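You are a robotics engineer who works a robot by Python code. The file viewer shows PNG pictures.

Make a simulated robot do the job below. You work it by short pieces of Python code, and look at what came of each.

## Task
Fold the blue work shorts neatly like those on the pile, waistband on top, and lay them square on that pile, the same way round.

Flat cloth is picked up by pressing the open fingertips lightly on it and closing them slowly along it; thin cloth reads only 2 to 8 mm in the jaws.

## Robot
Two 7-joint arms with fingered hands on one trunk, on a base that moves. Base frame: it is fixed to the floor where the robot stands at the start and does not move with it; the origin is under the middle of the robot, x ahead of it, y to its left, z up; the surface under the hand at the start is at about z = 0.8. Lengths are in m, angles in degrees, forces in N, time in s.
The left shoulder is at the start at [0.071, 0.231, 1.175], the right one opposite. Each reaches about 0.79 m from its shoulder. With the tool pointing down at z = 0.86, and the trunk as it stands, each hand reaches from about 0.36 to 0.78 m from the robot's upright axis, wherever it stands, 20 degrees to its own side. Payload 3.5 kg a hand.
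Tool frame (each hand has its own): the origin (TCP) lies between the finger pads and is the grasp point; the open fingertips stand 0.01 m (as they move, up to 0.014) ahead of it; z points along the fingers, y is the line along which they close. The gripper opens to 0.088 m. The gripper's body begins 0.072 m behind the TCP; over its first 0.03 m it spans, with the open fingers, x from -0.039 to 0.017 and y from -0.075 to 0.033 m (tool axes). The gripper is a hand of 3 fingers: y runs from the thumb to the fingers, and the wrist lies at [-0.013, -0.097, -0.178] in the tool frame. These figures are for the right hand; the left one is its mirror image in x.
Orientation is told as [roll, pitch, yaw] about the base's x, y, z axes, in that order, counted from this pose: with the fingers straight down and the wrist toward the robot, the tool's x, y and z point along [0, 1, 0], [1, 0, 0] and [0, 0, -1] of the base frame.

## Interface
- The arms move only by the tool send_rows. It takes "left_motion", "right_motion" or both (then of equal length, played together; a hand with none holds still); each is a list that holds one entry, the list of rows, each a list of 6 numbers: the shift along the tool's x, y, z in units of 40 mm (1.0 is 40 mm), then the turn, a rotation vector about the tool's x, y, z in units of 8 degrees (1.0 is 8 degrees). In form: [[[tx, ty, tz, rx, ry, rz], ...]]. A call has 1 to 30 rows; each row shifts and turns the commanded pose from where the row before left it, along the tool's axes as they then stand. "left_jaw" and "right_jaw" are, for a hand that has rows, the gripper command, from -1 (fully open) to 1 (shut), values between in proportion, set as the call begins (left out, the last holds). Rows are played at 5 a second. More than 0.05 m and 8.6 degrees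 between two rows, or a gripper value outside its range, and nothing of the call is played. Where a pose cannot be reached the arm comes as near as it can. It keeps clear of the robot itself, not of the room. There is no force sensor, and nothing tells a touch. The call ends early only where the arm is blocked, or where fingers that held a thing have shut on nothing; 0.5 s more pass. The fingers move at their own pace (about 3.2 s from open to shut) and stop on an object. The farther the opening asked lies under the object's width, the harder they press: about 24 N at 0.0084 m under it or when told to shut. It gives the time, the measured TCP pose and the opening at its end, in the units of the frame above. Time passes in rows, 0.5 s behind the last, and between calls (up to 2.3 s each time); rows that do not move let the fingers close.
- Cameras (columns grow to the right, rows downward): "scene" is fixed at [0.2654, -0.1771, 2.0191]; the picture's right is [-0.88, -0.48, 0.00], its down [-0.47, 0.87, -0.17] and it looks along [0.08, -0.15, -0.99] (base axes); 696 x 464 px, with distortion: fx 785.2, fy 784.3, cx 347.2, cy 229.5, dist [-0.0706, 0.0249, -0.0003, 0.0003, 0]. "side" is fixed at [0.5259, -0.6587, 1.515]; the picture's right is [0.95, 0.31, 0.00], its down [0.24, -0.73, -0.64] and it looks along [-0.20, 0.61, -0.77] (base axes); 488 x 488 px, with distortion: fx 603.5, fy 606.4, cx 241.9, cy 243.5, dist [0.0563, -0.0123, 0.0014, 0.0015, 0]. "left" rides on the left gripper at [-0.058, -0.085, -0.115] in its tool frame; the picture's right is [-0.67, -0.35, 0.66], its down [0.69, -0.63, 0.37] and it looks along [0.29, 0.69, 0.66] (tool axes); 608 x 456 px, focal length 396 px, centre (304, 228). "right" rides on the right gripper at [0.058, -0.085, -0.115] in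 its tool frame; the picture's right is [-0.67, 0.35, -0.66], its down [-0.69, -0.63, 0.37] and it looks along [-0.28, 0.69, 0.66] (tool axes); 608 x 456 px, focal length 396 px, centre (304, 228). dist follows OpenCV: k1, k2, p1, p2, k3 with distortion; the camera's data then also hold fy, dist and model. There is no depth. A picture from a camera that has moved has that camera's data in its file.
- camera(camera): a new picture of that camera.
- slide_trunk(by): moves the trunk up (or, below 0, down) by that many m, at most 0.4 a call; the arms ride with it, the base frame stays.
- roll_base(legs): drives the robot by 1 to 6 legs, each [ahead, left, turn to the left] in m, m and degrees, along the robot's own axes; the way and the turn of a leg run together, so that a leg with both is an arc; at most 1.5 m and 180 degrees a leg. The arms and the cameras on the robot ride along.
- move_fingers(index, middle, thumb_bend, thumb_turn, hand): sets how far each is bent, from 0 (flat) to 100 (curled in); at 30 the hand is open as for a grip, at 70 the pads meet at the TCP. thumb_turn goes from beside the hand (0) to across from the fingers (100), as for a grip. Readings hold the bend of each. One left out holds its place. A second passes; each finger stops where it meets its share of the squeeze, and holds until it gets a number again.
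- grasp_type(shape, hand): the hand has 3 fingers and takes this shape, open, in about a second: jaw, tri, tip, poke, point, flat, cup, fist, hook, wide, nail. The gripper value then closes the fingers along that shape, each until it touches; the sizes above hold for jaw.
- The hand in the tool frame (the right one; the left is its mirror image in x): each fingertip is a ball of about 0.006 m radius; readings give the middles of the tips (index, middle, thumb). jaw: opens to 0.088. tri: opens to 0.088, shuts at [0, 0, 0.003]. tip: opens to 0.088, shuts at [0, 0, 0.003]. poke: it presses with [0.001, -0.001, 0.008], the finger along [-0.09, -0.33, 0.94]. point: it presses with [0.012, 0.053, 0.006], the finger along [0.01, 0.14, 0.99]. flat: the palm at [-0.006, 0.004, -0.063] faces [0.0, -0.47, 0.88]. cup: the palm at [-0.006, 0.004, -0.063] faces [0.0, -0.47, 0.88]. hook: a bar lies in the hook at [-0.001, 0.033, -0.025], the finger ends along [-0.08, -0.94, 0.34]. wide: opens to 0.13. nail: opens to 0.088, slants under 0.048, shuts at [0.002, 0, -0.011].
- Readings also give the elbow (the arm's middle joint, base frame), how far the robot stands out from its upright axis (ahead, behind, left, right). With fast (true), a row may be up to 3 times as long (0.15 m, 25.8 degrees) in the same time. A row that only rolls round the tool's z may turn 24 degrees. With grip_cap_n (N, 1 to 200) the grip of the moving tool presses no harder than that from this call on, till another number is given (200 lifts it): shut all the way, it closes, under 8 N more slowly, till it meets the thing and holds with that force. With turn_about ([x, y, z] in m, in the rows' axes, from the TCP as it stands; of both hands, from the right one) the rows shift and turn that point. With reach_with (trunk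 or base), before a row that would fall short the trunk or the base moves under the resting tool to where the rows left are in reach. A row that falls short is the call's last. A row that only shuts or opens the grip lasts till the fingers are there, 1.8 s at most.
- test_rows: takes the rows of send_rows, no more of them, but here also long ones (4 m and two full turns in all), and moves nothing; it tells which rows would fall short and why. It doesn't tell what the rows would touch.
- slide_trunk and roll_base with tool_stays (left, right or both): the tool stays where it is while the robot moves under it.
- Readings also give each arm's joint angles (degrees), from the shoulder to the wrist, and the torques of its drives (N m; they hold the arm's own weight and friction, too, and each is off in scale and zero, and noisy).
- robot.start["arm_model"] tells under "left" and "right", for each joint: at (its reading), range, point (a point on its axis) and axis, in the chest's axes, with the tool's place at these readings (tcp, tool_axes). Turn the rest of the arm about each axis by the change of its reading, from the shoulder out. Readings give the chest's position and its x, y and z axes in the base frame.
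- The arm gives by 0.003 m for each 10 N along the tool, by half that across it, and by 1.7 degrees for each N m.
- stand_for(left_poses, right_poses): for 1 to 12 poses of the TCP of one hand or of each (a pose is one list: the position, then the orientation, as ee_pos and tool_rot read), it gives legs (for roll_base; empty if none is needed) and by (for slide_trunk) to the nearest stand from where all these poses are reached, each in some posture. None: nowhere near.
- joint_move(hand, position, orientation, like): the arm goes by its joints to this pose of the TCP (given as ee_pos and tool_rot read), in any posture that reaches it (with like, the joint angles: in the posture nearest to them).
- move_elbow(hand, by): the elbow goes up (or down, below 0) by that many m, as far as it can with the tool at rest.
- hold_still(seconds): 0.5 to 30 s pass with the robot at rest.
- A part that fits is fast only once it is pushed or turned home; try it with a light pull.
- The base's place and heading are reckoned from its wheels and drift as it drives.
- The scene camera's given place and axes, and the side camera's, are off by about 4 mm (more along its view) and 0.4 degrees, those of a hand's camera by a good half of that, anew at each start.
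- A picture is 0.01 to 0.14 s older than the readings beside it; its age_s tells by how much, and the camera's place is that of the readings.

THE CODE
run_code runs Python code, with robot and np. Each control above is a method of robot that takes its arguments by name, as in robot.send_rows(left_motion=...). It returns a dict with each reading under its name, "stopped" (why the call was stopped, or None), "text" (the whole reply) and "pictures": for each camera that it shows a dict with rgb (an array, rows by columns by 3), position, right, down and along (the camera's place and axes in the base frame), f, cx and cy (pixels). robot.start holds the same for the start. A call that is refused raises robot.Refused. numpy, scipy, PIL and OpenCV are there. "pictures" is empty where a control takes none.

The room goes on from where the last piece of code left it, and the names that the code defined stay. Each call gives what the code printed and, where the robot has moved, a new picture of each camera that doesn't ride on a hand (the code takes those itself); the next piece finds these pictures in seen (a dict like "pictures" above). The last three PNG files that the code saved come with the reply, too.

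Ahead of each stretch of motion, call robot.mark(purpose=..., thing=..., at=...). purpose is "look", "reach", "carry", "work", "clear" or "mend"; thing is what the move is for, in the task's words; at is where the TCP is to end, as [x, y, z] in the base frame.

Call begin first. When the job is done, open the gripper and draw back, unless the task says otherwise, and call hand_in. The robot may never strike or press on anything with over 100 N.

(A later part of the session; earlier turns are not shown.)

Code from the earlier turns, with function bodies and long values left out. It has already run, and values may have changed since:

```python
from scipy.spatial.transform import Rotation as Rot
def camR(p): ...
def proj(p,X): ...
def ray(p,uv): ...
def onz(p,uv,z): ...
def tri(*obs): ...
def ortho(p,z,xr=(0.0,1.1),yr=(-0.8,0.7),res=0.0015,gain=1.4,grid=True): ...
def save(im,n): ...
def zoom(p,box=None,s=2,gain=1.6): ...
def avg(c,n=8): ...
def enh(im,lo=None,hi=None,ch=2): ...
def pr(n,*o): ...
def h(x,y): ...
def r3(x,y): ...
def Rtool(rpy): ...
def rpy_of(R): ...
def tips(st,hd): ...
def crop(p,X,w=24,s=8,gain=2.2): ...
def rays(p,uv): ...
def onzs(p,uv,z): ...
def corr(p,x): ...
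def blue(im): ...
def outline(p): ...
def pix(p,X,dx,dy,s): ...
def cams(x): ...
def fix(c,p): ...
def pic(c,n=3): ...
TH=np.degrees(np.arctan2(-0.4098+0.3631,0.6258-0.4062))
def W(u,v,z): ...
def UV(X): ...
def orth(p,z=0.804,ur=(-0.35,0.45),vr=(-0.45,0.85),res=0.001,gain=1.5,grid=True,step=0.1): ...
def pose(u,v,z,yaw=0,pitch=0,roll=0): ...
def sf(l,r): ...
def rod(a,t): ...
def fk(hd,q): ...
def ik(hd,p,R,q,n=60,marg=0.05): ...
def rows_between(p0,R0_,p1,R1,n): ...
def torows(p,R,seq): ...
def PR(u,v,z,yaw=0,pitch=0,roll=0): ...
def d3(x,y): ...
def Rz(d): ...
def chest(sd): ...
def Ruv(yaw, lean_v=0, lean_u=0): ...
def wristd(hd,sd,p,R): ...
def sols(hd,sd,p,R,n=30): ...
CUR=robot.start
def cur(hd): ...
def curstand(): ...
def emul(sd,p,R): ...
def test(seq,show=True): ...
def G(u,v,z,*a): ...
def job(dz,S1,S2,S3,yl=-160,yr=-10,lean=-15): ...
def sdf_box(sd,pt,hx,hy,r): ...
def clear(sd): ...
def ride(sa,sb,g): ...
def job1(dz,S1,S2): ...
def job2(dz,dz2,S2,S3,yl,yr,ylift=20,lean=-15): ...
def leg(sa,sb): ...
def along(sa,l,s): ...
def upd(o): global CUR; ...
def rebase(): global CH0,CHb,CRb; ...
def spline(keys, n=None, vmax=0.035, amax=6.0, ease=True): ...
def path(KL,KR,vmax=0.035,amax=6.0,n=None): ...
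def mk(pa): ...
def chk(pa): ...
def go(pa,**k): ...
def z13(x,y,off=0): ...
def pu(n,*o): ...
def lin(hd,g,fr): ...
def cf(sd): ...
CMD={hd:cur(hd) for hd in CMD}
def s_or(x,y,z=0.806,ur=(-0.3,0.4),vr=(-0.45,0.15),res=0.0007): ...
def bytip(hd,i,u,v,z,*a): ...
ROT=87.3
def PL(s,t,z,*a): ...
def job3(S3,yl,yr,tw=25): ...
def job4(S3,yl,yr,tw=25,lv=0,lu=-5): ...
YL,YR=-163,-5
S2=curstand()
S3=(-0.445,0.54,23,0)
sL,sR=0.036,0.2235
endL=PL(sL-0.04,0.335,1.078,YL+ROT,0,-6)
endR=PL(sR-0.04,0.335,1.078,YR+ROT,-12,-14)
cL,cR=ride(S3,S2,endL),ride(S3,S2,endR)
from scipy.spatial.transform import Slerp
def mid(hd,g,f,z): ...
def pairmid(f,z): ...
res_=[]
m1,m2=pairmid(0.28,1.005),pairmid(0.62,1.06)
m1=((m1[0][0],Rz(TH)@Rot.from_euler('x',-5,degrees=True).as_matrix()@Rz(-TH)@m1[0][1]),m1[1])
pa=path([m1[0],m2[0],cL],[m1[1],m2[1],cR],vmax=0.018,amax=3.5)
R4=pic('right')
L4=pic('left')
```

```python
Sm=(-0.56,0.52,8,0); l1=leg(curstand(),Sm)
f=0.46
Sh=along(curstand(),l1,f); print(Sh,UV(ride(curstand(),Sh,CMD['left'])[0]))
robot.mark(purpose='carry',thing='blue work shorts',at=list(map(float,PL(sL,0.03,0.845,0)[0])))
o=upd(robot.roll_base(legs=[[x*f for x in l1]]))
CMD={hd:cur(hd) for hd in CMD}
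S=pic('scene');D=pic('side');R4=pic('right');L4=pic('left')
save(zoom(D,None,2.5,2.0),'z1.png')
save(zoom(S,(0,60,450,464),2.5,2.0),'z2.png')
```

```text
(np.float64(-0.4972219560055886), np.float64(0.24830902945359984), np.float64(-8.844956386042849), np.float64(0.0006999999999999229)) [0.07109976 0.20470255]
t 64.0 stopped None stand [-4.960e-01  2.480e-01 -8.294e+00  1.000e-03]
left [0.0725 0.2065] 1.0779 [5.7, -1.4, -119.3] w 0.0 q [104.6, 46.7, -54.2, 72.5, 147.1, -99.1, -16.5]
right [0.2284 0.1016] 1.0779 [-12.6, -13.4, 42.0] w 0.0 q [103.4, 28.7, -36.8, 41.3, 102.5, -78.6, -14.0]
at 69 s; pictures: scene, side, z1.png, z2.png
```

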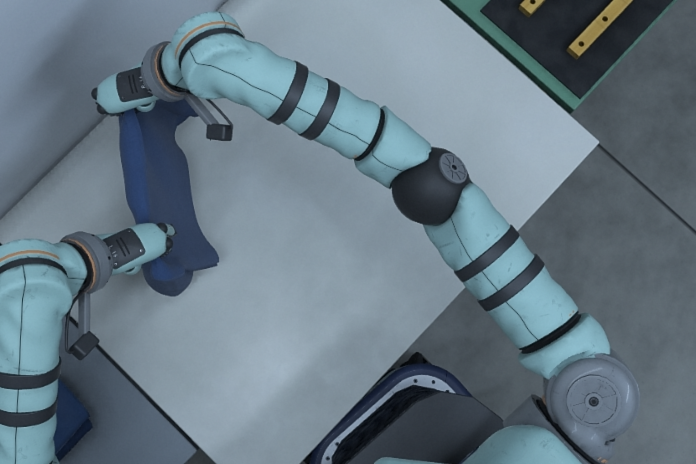

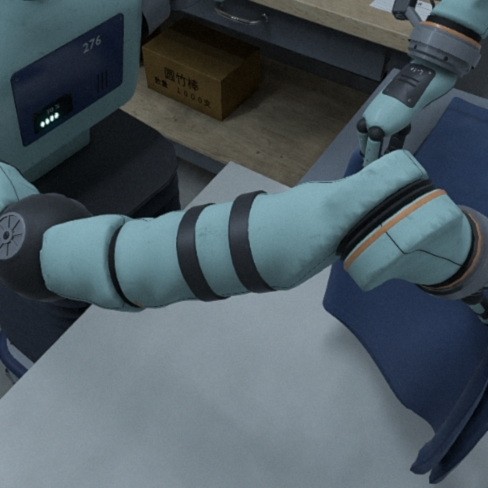

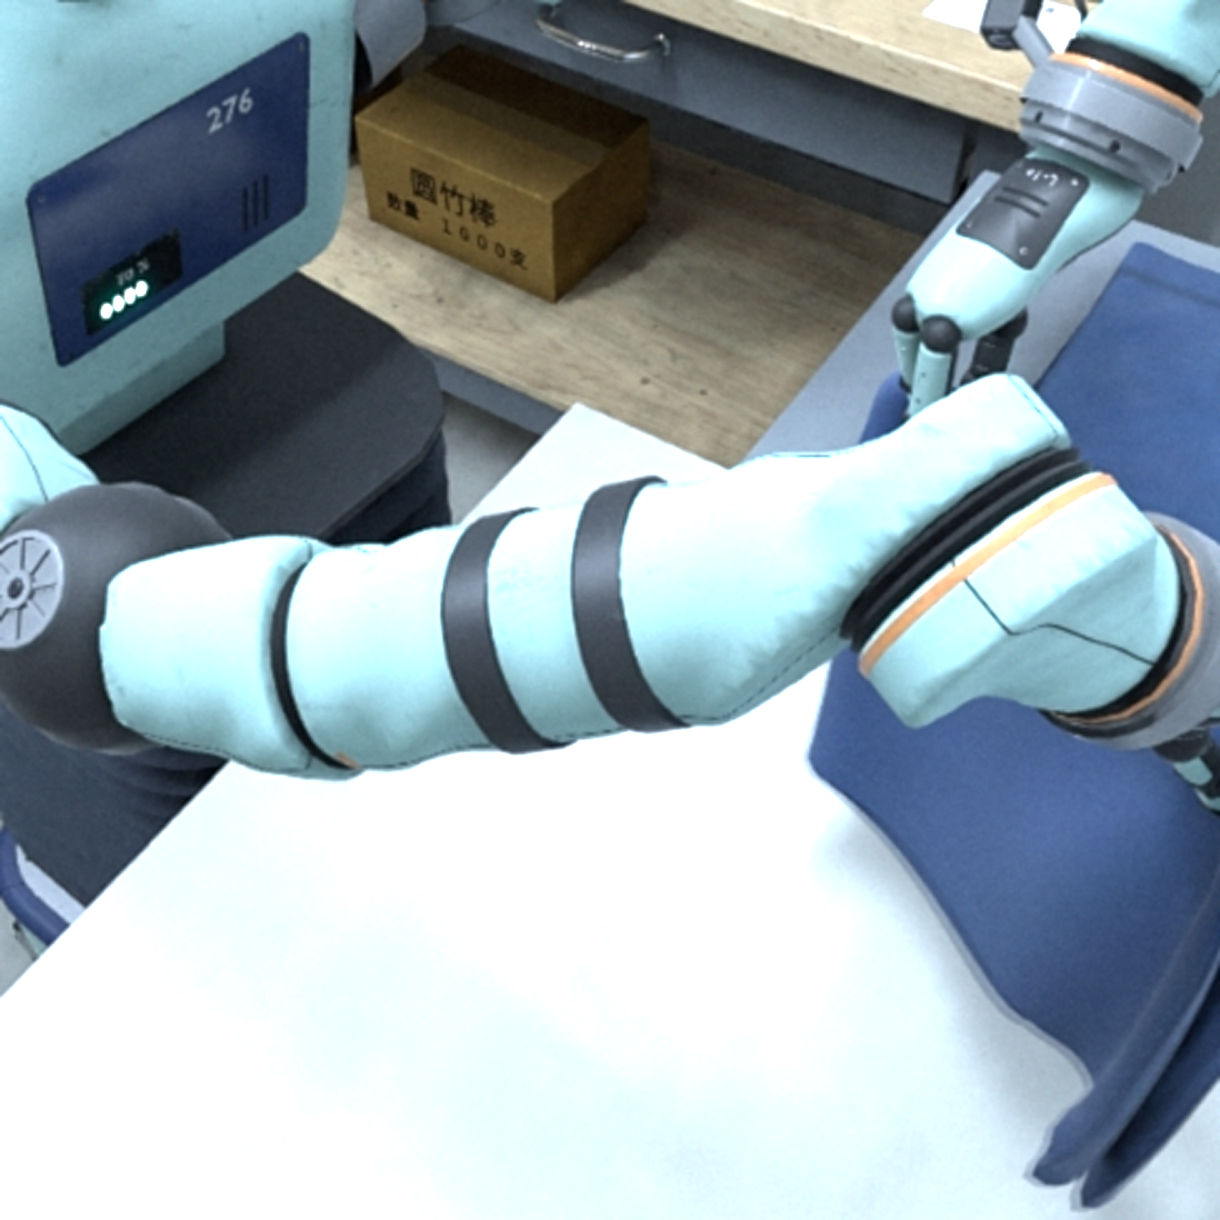

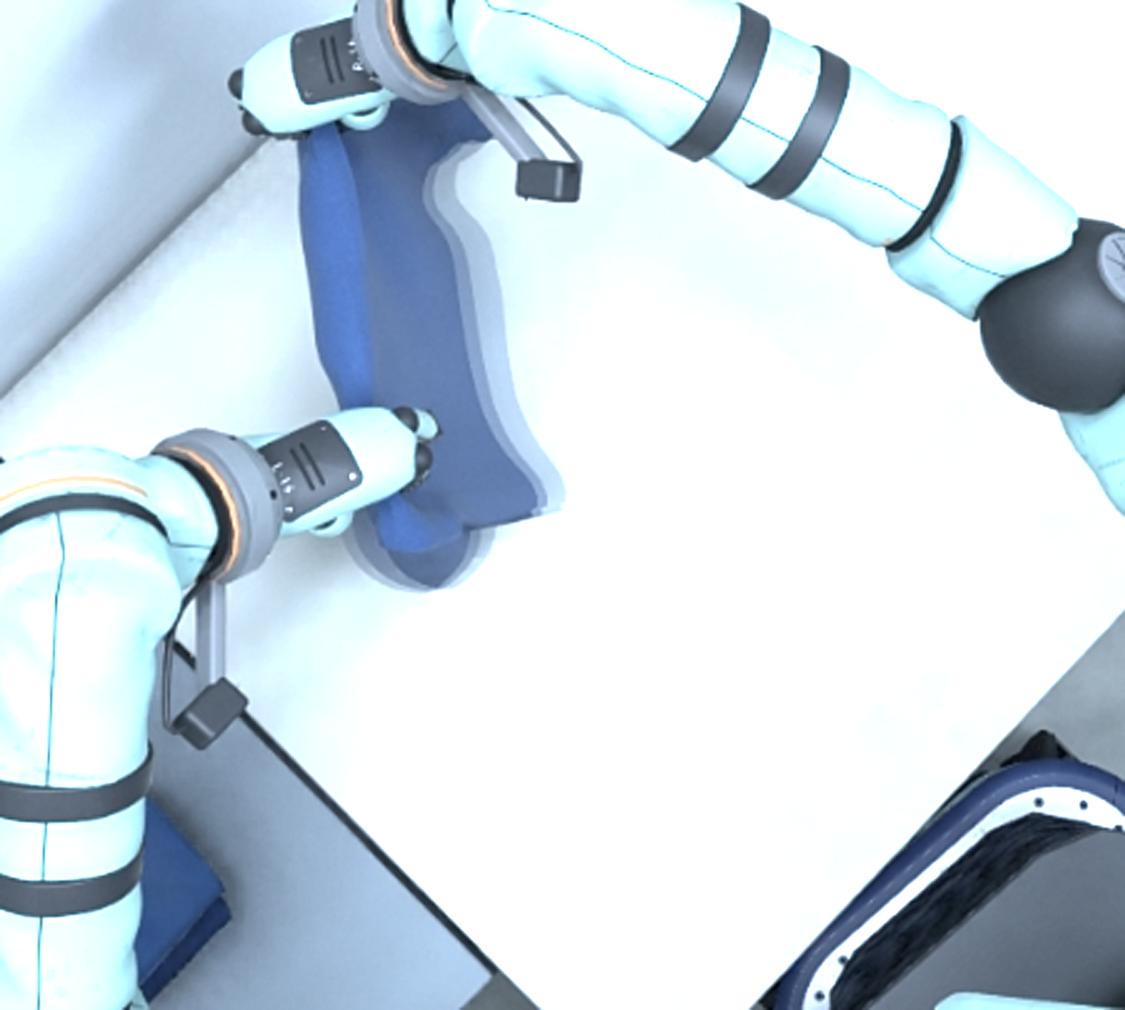

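```python
S=pic('scene',1);D=pic('side',1)
def d25(x,y): return ((x+0.5)/2.5-0.5,(y+0.5)/2.5-0.5)
def s25(x,y): return ((x+0.5)/2.5-0.5,(y+0.5)/2.5-0.5+60)
pl,prr=CMD['left'][0],CMD['right'][0]; ex=(prr-pl)[:2]; ex/=np.linalg.norm(ex); ey=np.array([-ex[1],ex[0]])
def loc(X): return np.round([(X[:2]-pl[:2])@ex,(X[:2]-pl[:2])@ey,X[2]-pl[2]],3)
X,e=tri((D,d25(810,765)),(S,s25(545,510))); print('inner hem',loc(X),e)
for uv in [(810,765),(900,850),(1000,1005),(1090,1085),(1035,1175),(1085,1205)]: print(uv,[loc(onz(D,d25(*uv),z)).tolist() for z in (0.87,0.885)])
for uv in [(545,510),(490,420),(465,280),(430,190),(480,140),(430,588)]: print(uv,[loc(onz(S,s25(*uv),z)).tolist() for z in (0.87,0.885)])
save(zoom(S,(90,70,260,310),4,2.2),'z1.png'); save(zoom(D,(300,260,488,488),4,2.4),'z2.png')
save(np.hstack([zoom(L4,None,1.3,1.8),zoom(R4,None,1.3,1.8)]),'z3.png')
```

```text
inner hem [ 0.001 -0.04  -0.22 ] [0.00040346687664649444, 0.0004034668766463689]
(810, 765) [[0.007, -0.045, -0.208], [0.015, -0.052, -0.193]]
(900, 850) [[0.069, -0.031, -0.208], [0.075, -0.038, -0.193]]
(1000, 1005) [[0.156, -0.035, -0.208], [0.16, -0.042, -0.193]]
(1090, 1085) [[0.203, -0.022, -0.208], [0.206, -0.029, -0.193]]
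(1035, 1175) [[0.224, -0.067, -0.208], [0.227, -0.073, -0.193]]
(1085, 1205) [[0.242, -0.056, -0.208], [0.245, -0.062, -0.193]]
(545, 510) [[-0.001, -0.042, -0.208], [-0.004, -0.044, -0.193]]
(490, 420) [[0.059, -0.023, -0.208], [0.056, -0.025, -0.193]]
(465, 280) [[0.146, -0.029, -0.208], [0.142, -0.031, -0.193]]
(430, 190) [[0.206, -0.021, -0.208], [0.201, -0.023, -0.193]]
(480, 140) [[0.229, -0.058, -0.208], [0.223, -0.059, -0.193]]
(430, 588) [[-0.028, 0.034, -0.208], [-0.03, 0.031, -0.193]]
at 69 s; pictures: z1.png, z2.png, z3.png
```

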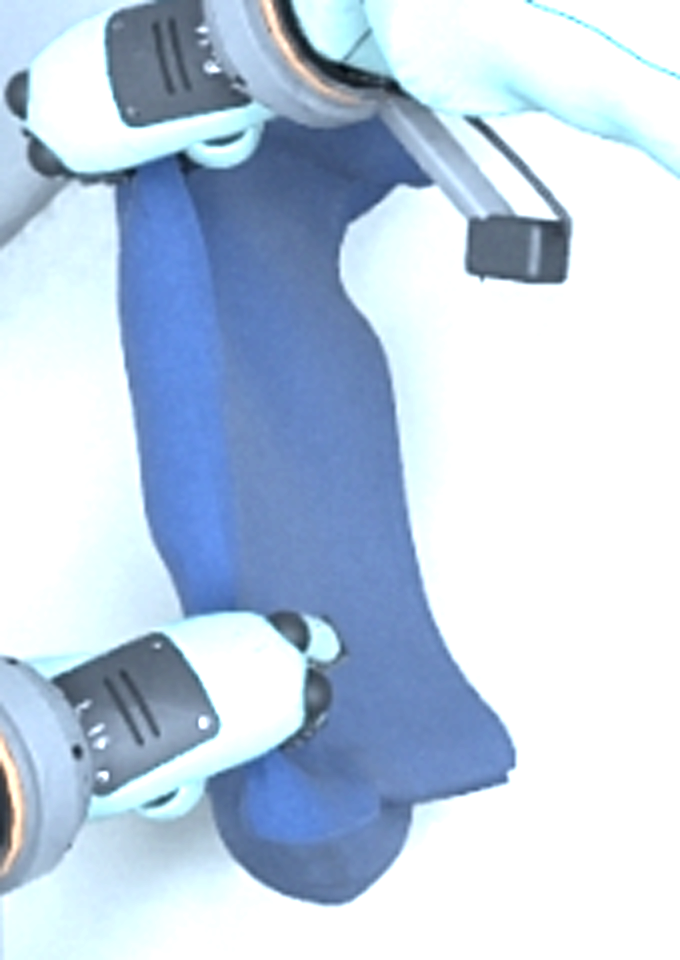

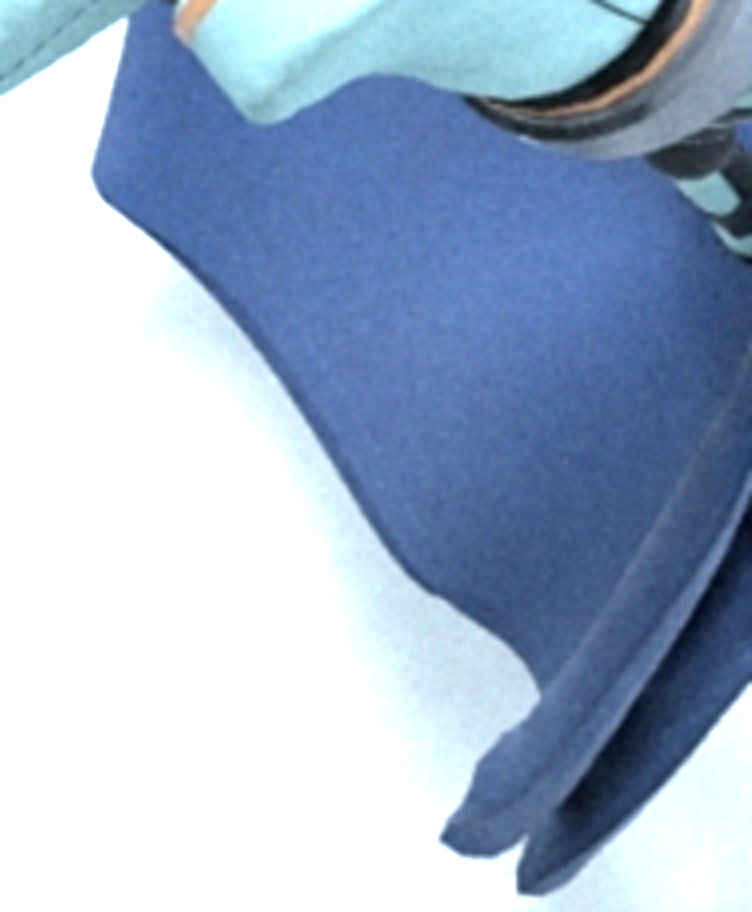

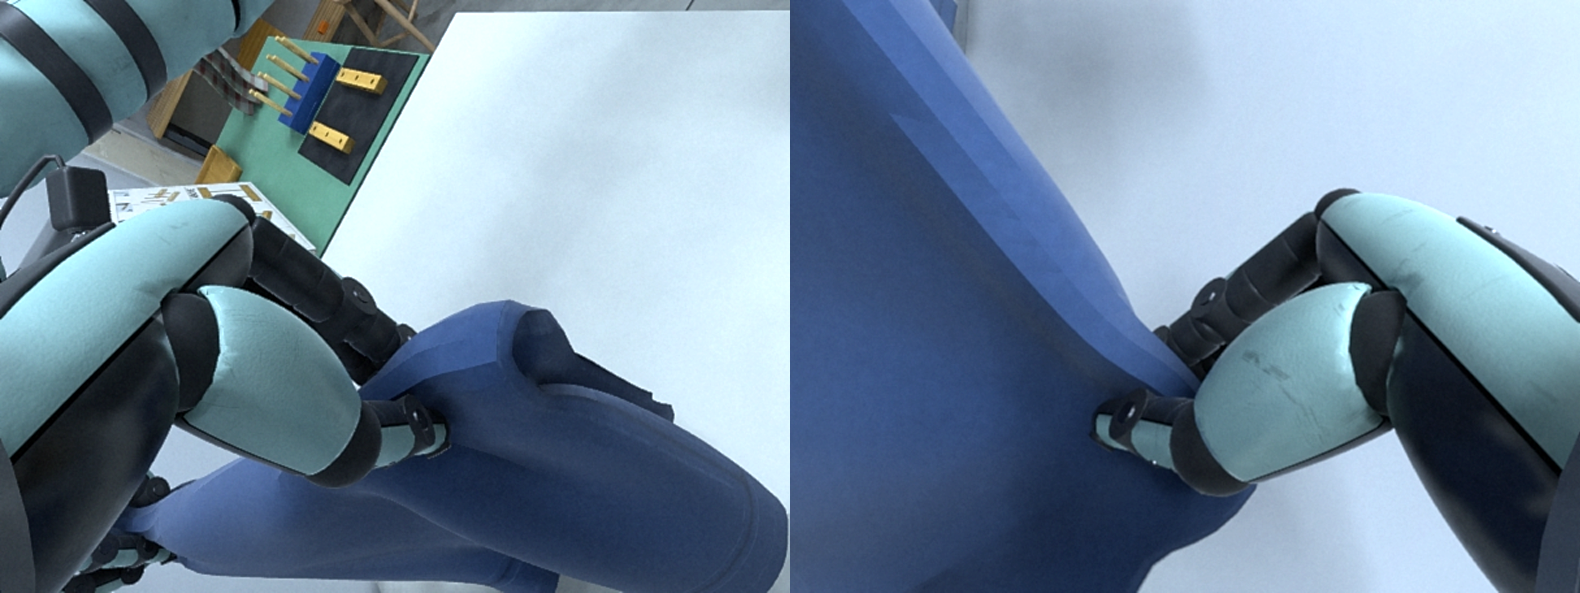

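```python
Sc=curstand(); l1,l2=leg(Sc,Sm),leg(Sm,S3)
pts=[along(Sc,l1,s) for s in np.linspace(0,1,11)]+[along(Sm,l2,s) for s in np.linspace(0,1,8)]
print(min(cf(p) for p in pts),min(clear(p)[0] for p in pts))
robot.mark(purpose='carry',thing='blue work shorts',at=list(map(float,PL(sL,0.03,0.845,0)[0])))
o=upd(robot.roll_base(legs=[l1,l2]))
CMD={hd:cur(hd) for hd in CMD}
S=pic('scene',1);D=pic('side',1);R4=pic('right',1);L4=pic('left',1)
save(np.hstack([zoom(L4,None,1.3,1.8),zoom(R4,None,1.3,1.8)]),'z3.png')
```

```text
0.035 0.044
t 72.6 stopped None stand [-4.4000e-01  5.2500e-01  2.3006e+01  1.0000e-03]
left [0.0621 0.7921] 1.0779 [5.8, -1.4, -87.9] w 0.0 q [104.6, 46.8, -54.2, 72.7, 147.1, -99.1, -16.4]
right [0.2499 0.7839] 1.078 [-12.6, -13.4, 73.4] w 0.0 q [103.3, 28.8, -36.8, 41.7, 102.4, -78.6, -13.8]
at 75 s; pictures: scene, side, z3.png
```

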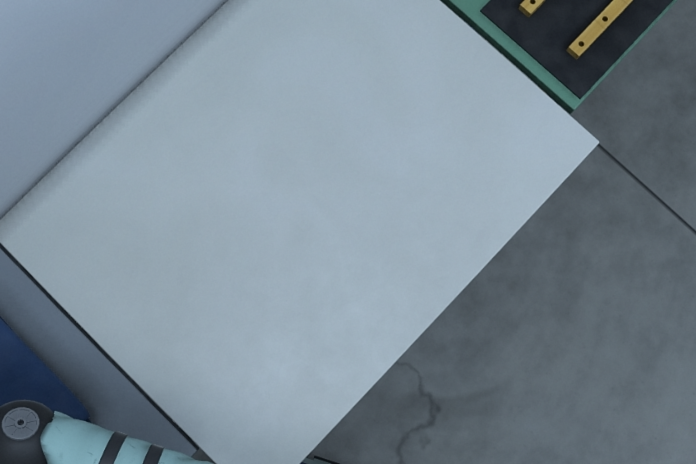

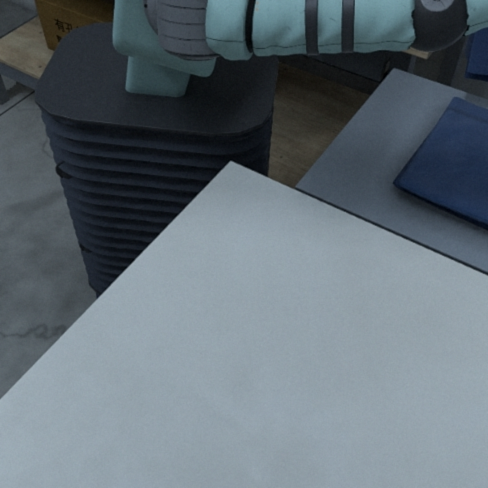

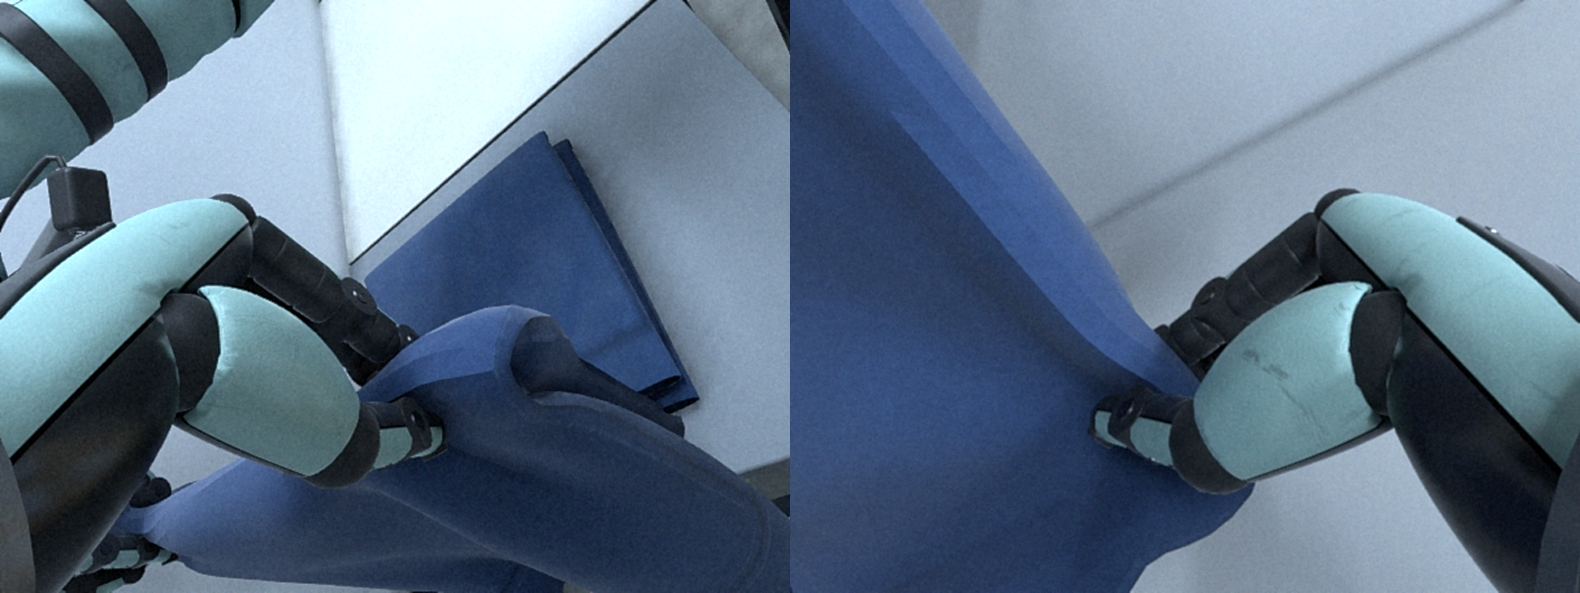

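```python
print(CUR['left_bend'],CUR['right_bend'],CUR['left_fingertips'],CUR['right_fingertips'])
L5=pic('left',4)
for n,uv,z in [('grey FR (-0.100,0.4026)',(657,0),0.8),('white BL (0.369,0.369)',(351,263),0.8),('pile NR top (0.048,0.469)',(543,131),0.82),('pile NR low (0.04,0.47)',(568,140),0.808),('pile NL top (0.057,0.731)',(680,378),0.825),('pile NL low',(698,400),0.812),('pile FR (0.32,0.45)',(366,278),0.82)]:
    print(n,UV(onz(L5,z13(*uv),z)).round(4))
save(np.hstack([orth(L5,0.822,(-0.12,0.4),(0.35,0.85),0.0006,2.2,step=0.05),orth(L5,0.80,(-0.12,0.4),(0.35,0.85),0.0006,2.2,step=0.05)]),'z1.png')
save(zoom(L5,(380,60,608,400),4,2.6),'z2.png')
```

```text
[71.0, 70.0, 66.0, 100.0] [70.0, 72.0, 63.0, 98.0] [[-0.0054, 0.0008, 0.003], [0.0076, 0.0054, 0.0039], [0.0048, -0.0122, 0.0021]] [[0.0056, 0.0006, 0.0027], [-0.0087, -0.0018, 0.003], [0.0065, -0.0141, 0.0029]]
grey FR (-0.100,0.4026) [-0.0929  0.4003]
white BL (0.369,0.369) [0.3603 0.3751]
pile NR top (0.048,0.469) [0.0475 0.455 ]
pile NR low (0.04,0.47) [0.0347 0.4749]
pile NL top (0.057,0.731) [0.0521 0.7306]
pile NL low [0.0521 0.7439]
pile FR (0.32,0.45) [0.3181 0.4433]
at 77 s; pictures: z1.png, z2.png
```

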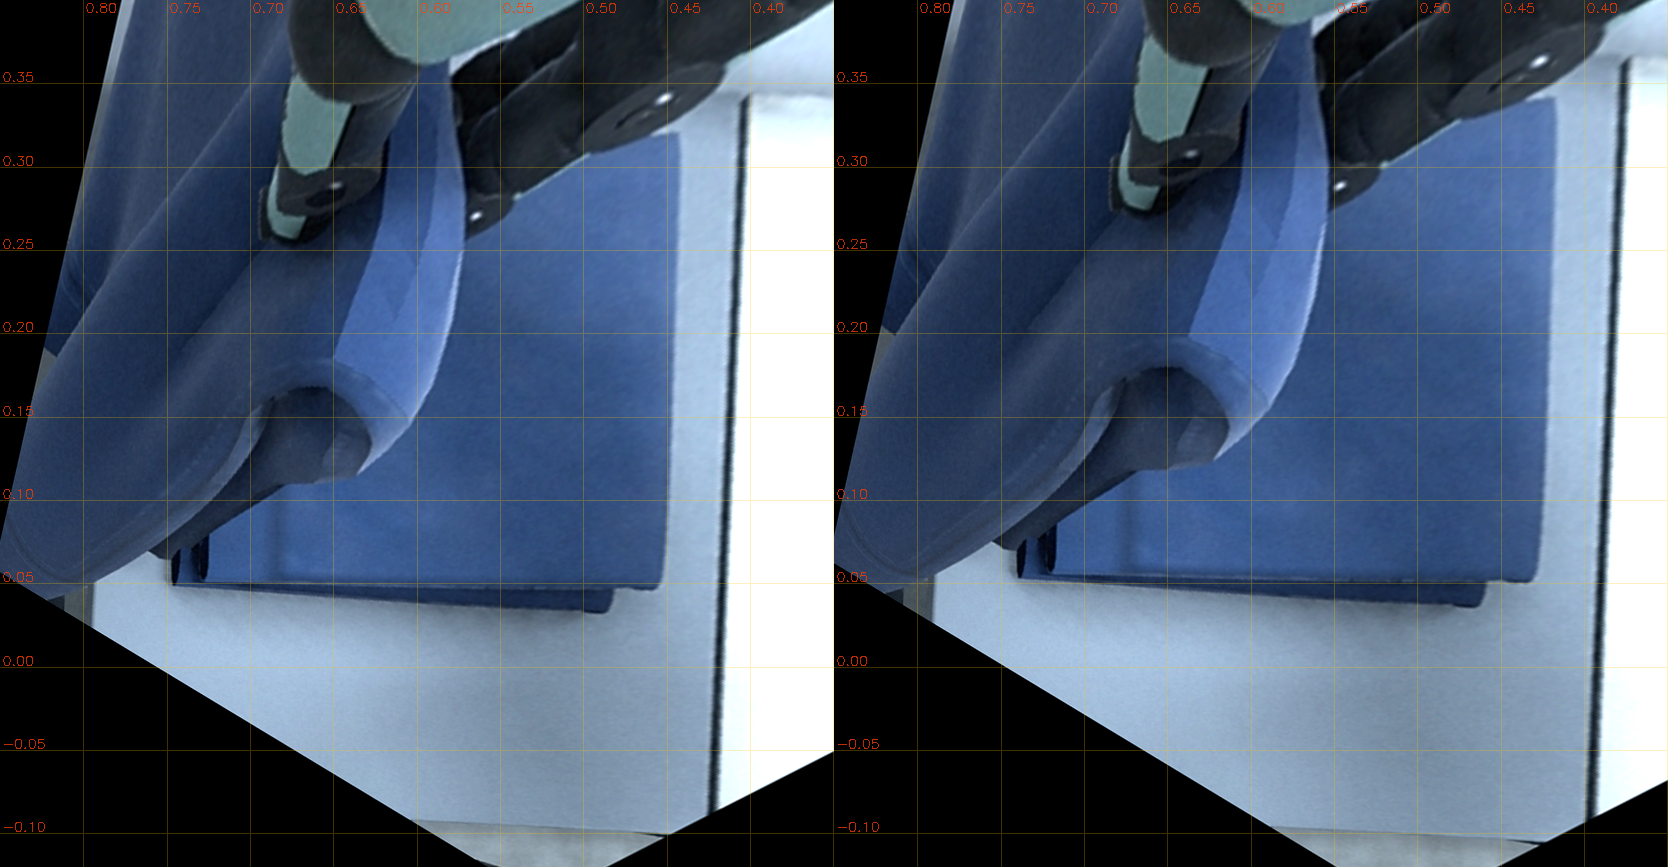

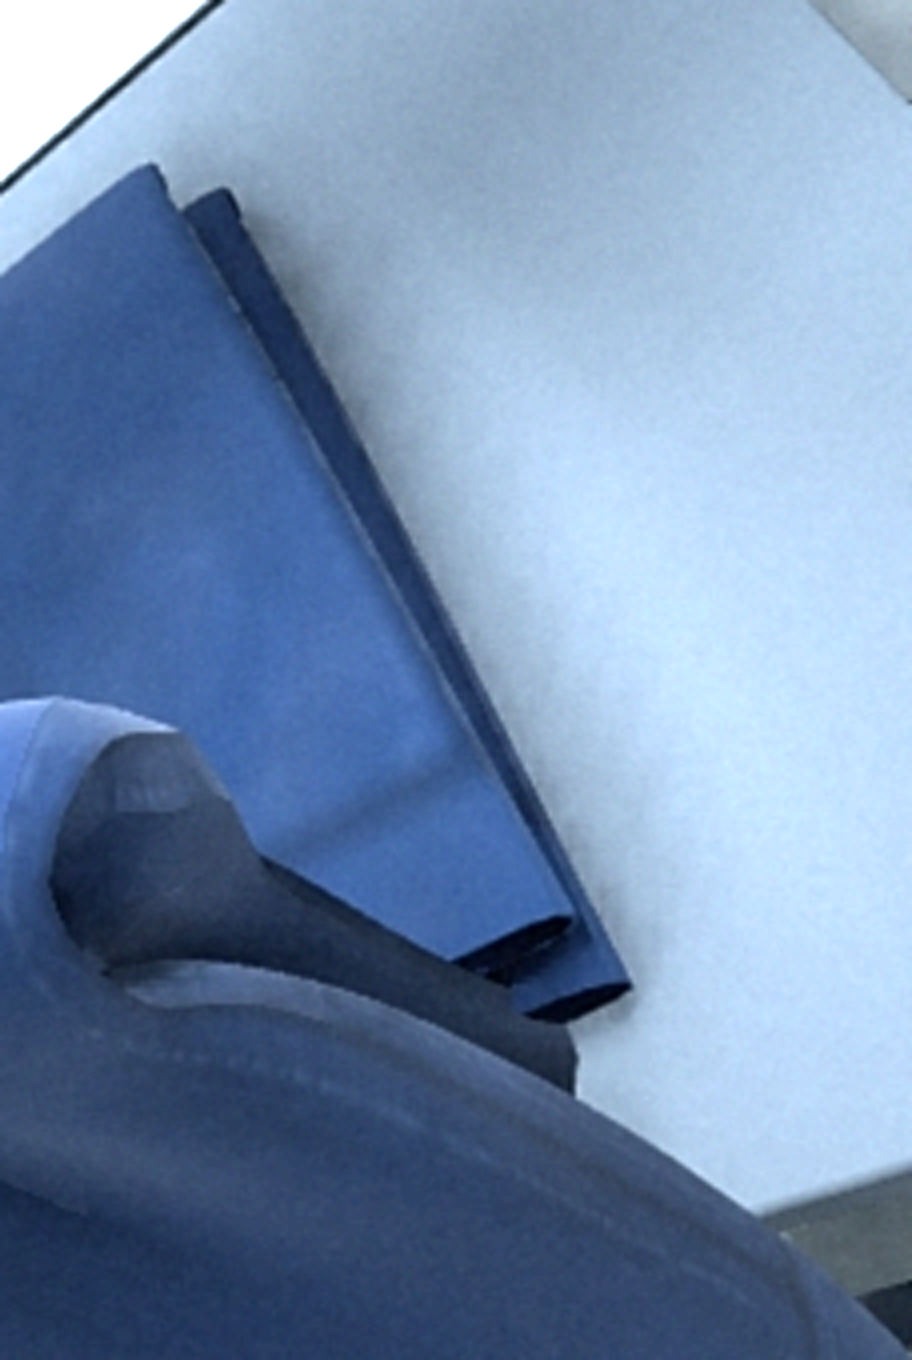

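```python
Q=np.array([0.044,0.466]); ROT=87.8
e1=np.array([np.cos(np.radians(ROT-90)),np.sin(np.radians(ROT-90))]); e2=np.array([-e1[1],e1[0]])
sL,sR=0.036,0.2235
KL=[PL(sL-0.008,0.312,1.043,YL+ROT,0,-5),PL(sL,0.225,1.018,YL+ROT,0,-5),PL(sL,0.14,0.945,YL+ROT,-6,-7),PL(sL,0.052,0.86,YL+ROT,-14,-9)]
KR=[PL(sR-0.008,0.312,1.043,YR+ROT,-14,-15),PL(sR,0.225,1.018,YR+ROT,-16,-12),PL(sR,0.14,0.945,YR+ROT,-19,-7),PL(sR,0.052,0.86,YR+ROT,-22,-3)]
pa=path(KL,KR,vmax=0.018,amax=4); chk(pa)
n=len(pa['left']); tt=[(UV(p)-Q)@e2 for p,_ in pa['left']]; print(np.round(tt,3),[round(p[2],3) for p,_ in pa['left']])
```

```text
26 rows ['every row is in reach']
[0.326 0.324 0.318 0.311 0.299 0.285 0.269 0.252 0.236 0.222 0.209 0.197
 0.186 0.174 0.163 0.152 0.141 0.129 0.118 0.107 0.096 0.085 0.074 0.063
 0.056 0.052] [np.float64(1.073), np.float64(1.063), np.float64(1.051), np.float64(1.042), np.float64(1.037), np.float64(1.033), np.float64(1.029), np.float64(1.026), np.float64(1.022), np.float64(1.017), np.float64(1.009), np.float64(1.0), np.float64(0.99), np.float64(0.979), np.float64(0.968), np.float64(0.956), np.float64(0.946), np.float64(0.935), np.float64(0.925), np.float64(0.914), np.float64(0.903), np.float64(0.893), np.float64(0.882), np.float64(0.871), np.float64(0.864), np.float64(0.86)]
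at 77 s; pictures: scene, side
```

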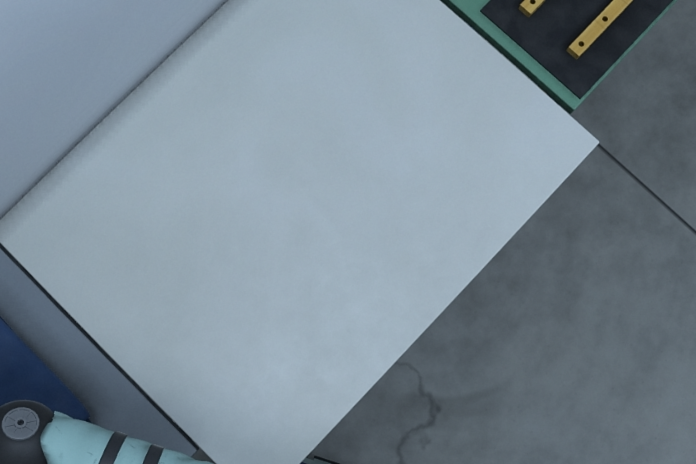

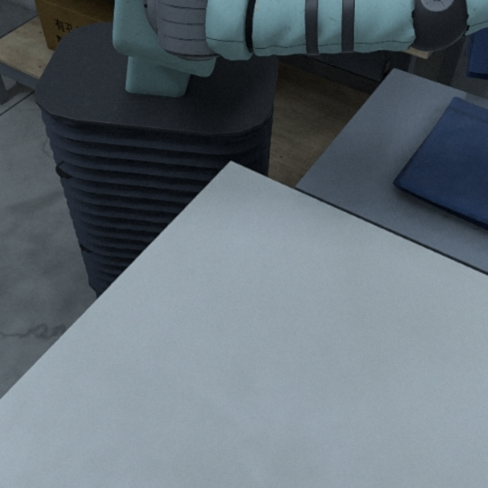

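```python
pa1={hd:pa[hd][:14] for hd in pa}; pa2={hd:pa[hd][14:] for hd in pa}
robot.mark(purpose='carry',thing='blue work shorts',at=list(map(float,KL[-1][0])))
o=go(pa1)
S=pic('scene',1);D=pic('side',3);R4=pic('right',2);L4=pic('left',2)
save(np.hstack([zoom(L4,None,1.3,2.2),zoom(R4,None,1.3,2.2)]),'z3.png')
save(zoom(D,(340,0,488,260),4,2.4),'z1.png')
```

```text
t 81.0 stopped None stand [-4.4000e-01  5.2500e-01  2.3006e+01  1.0000e-03]
left [0.0868 0.639 ] 0.9787 [6.8, 2.0, -87.0] w 0.0 q [103.2, 28.0, -62.3, 75.6, 124.3, -80.2, -9.5]
right [0.2732 0.631 ] 0.9791 [-7.4, -18.4, 73.5] w 0.0 q [75.5, 47.1, -25.6, 65.6, 113.2, -78.5, -21.1]
left err mm [-0.3  0.4 -0.3] tips [[0.0821, 0.6371, 0.9751], [0.0959, 0.636, 0.9755], [0.0884, 0.6522, 0.9776]] bend [71.0, 70.0, 66.0, 100.0] tq [14.64, 2.24, 7.35, 1.33, 0.21, 0.33, -0.03]
right err mm [-1.4 -0.2  0.1] tips [[0.2682, 0.6331, 0.9761], [0.2821, 0.6292, 0.9768], [0.2662, 0.6193, 0.9711]] bend [70.0, 72.0, 64.0, 98.0] tq [13.1, 5.5, 6.69, 3.13, 0.25, 0.54, -0.02]
at 81 s; pictures: scene, side, z3.png, z1.png
```

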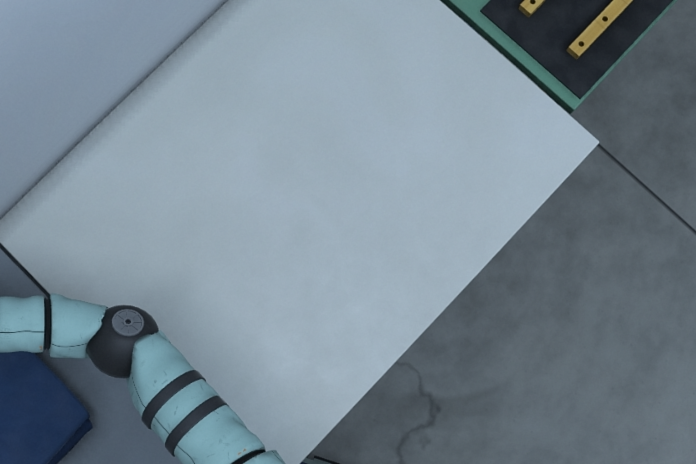

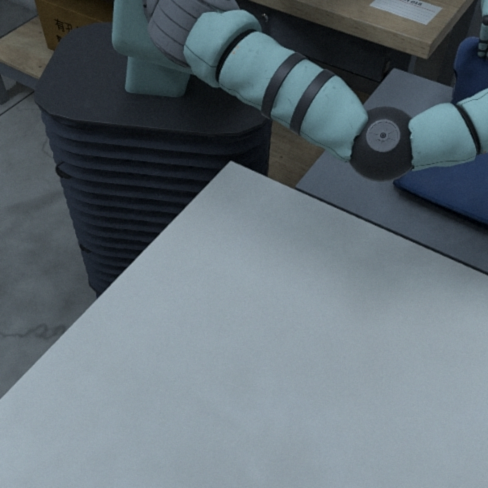

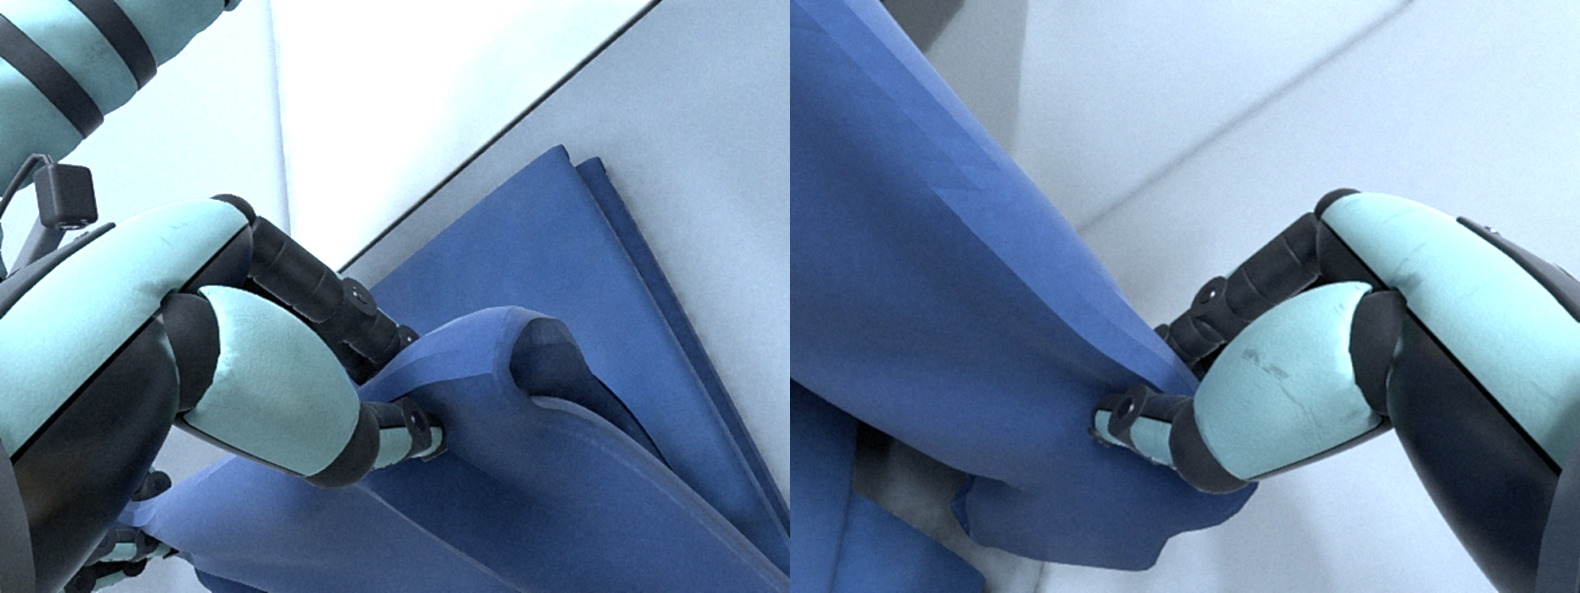

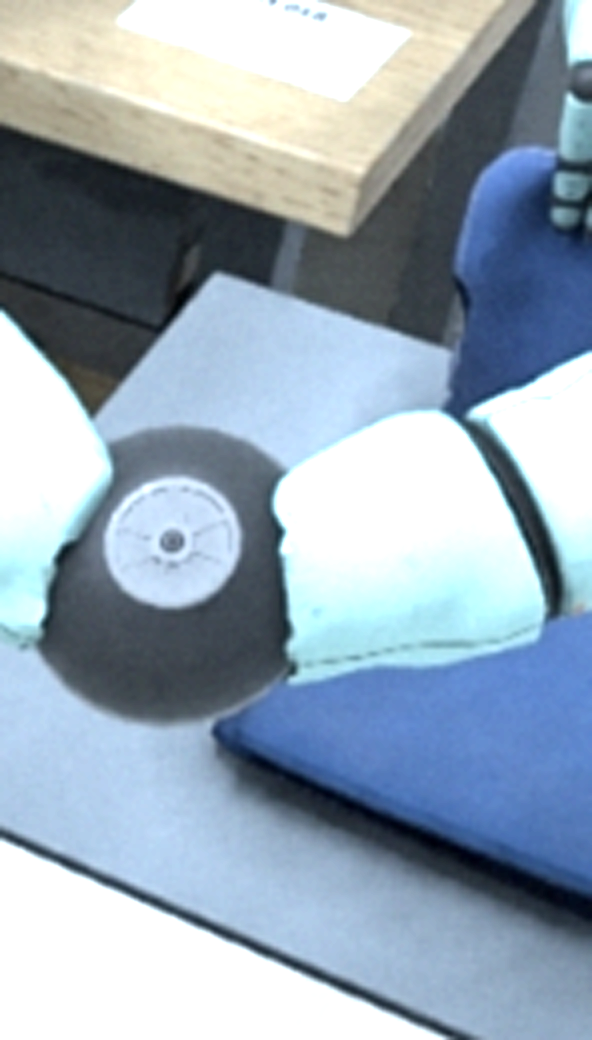

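```python
R4=pic('right',6)
save(zoom(R4,(0,250,400,456),4,3.0),'z1.png')
save(orth(R4,0.82,(0.1,0.45),(0.5,0.9),0.0005,2.6,step=0.05),'z2.png')
```

```text
at 81 s; pictures: z1.png, z2.png
```

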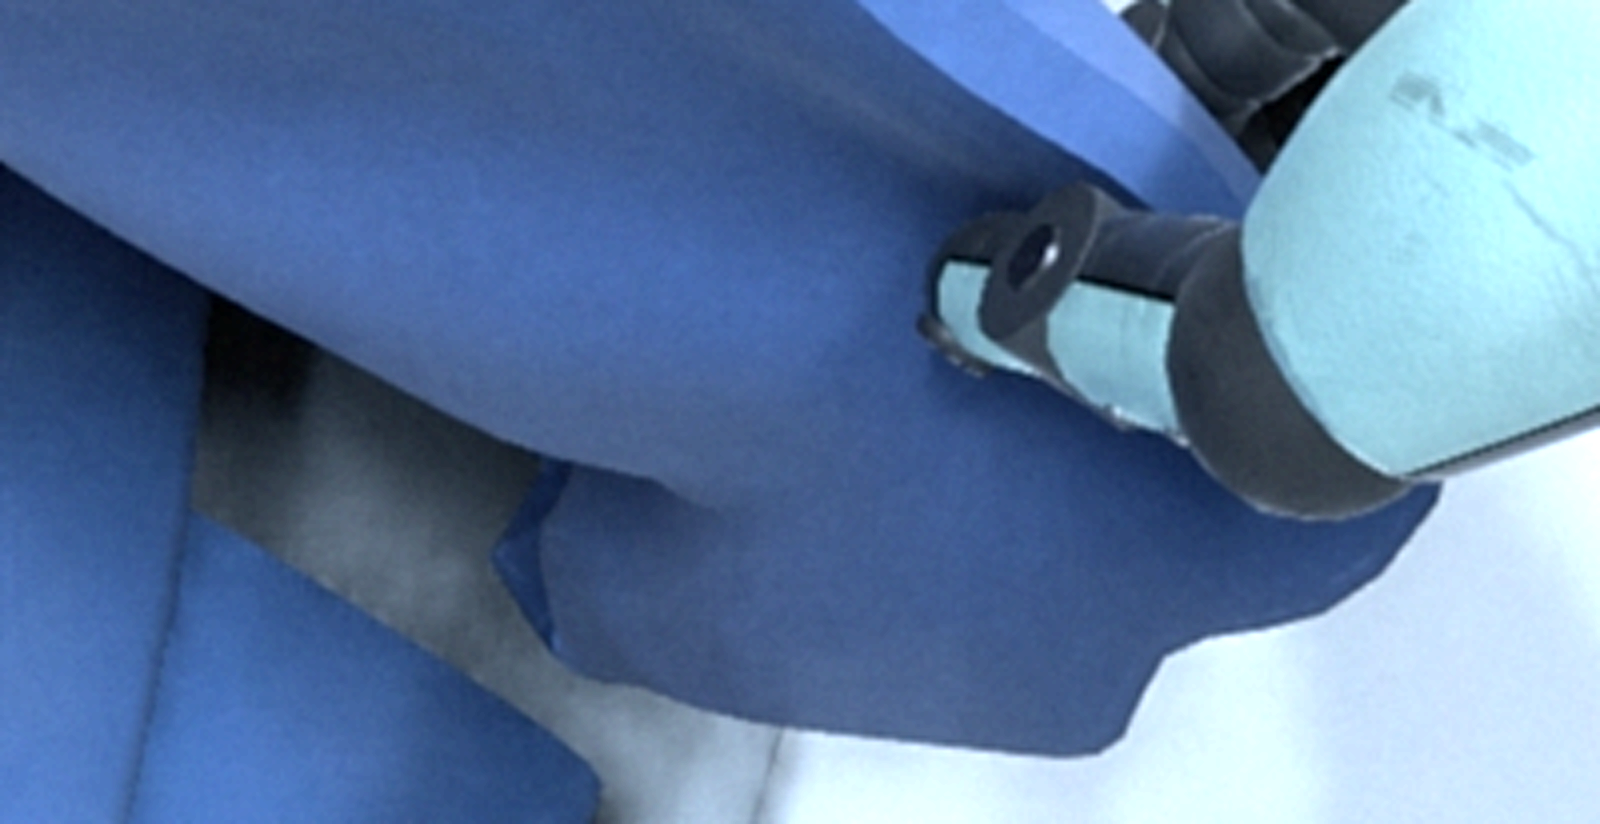

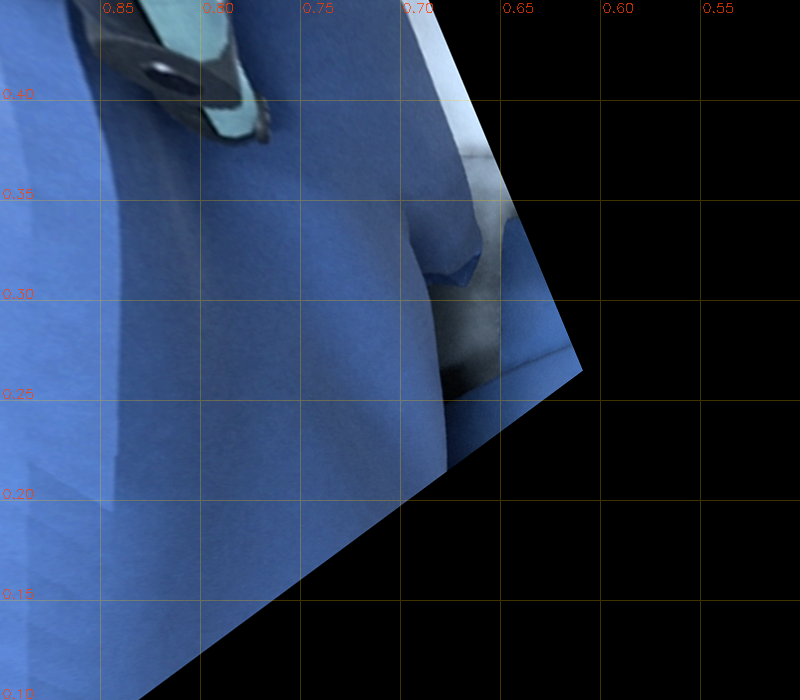

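```python
pa2=path(KL[2:],KR[2:],vmax=0.016,amax=4)
if chk(pa2):
    robot.mark(purpose='carry',thing='blue work shorts',at=list(map(float,KL[-1][0])))
    o=go(pa2)
    S=pic('scene',1);D=pic('side',3);R4=pic('right',3);L4=pic('left',3)
    save(np.hstack([zoom(L4,None,1.3,2.2),zoom(R4,None,1.3,2.2)]),'z3.png')
    save(zoom(D,(340,0,488,260),4,2.4),'z1.png')
```

```text
14 rows ['every row is in reach']
t 84.4 stopped None stand [-4.4000e-01  5.2500e-01  2.3006e+01  1.0000e-03]
left [0.0816 0.5171] 0.8599 [12.6, 10.9, -84.8] w 0.0 q [103.2, 5.9, -74.5, 67.0, 101.8, -70.0, 1.3]
right [0.2676 0.509 ] 0.8599 [-0.6, -22.1, 71.6] w 0.0 q [53.6, 52.7, -16.0, 65.2, 127.4, -79.6, -39.1]
left err mm [-0.2  0.6 -0.1] tips [[0.0772, 0.5157, 0.8557], [0.091, 0.5149, 0.8568], [0.0829, 0.5302, 0.8612]] bend [71.0, 70.0, 66.0, 100.0] tq [13.88, 1.79, 6.92, 1.94, 0.11, 0.37, 0.0]
right err mm [-1.8 -0.  -0.1] tips [[0.2622, 0.5112, 0.8576], [0.2762, 0.5074, 0.8565], [0.2611, 0.498, 0.8522]] bend [71.0, 72.0, 64.0, 98.0] tq [10.35, 8.46, 5.74, 3.17, 0.18, 0.2, -0.01]
at 84 s; pictures: scene, side, z3.png, z1.png
```

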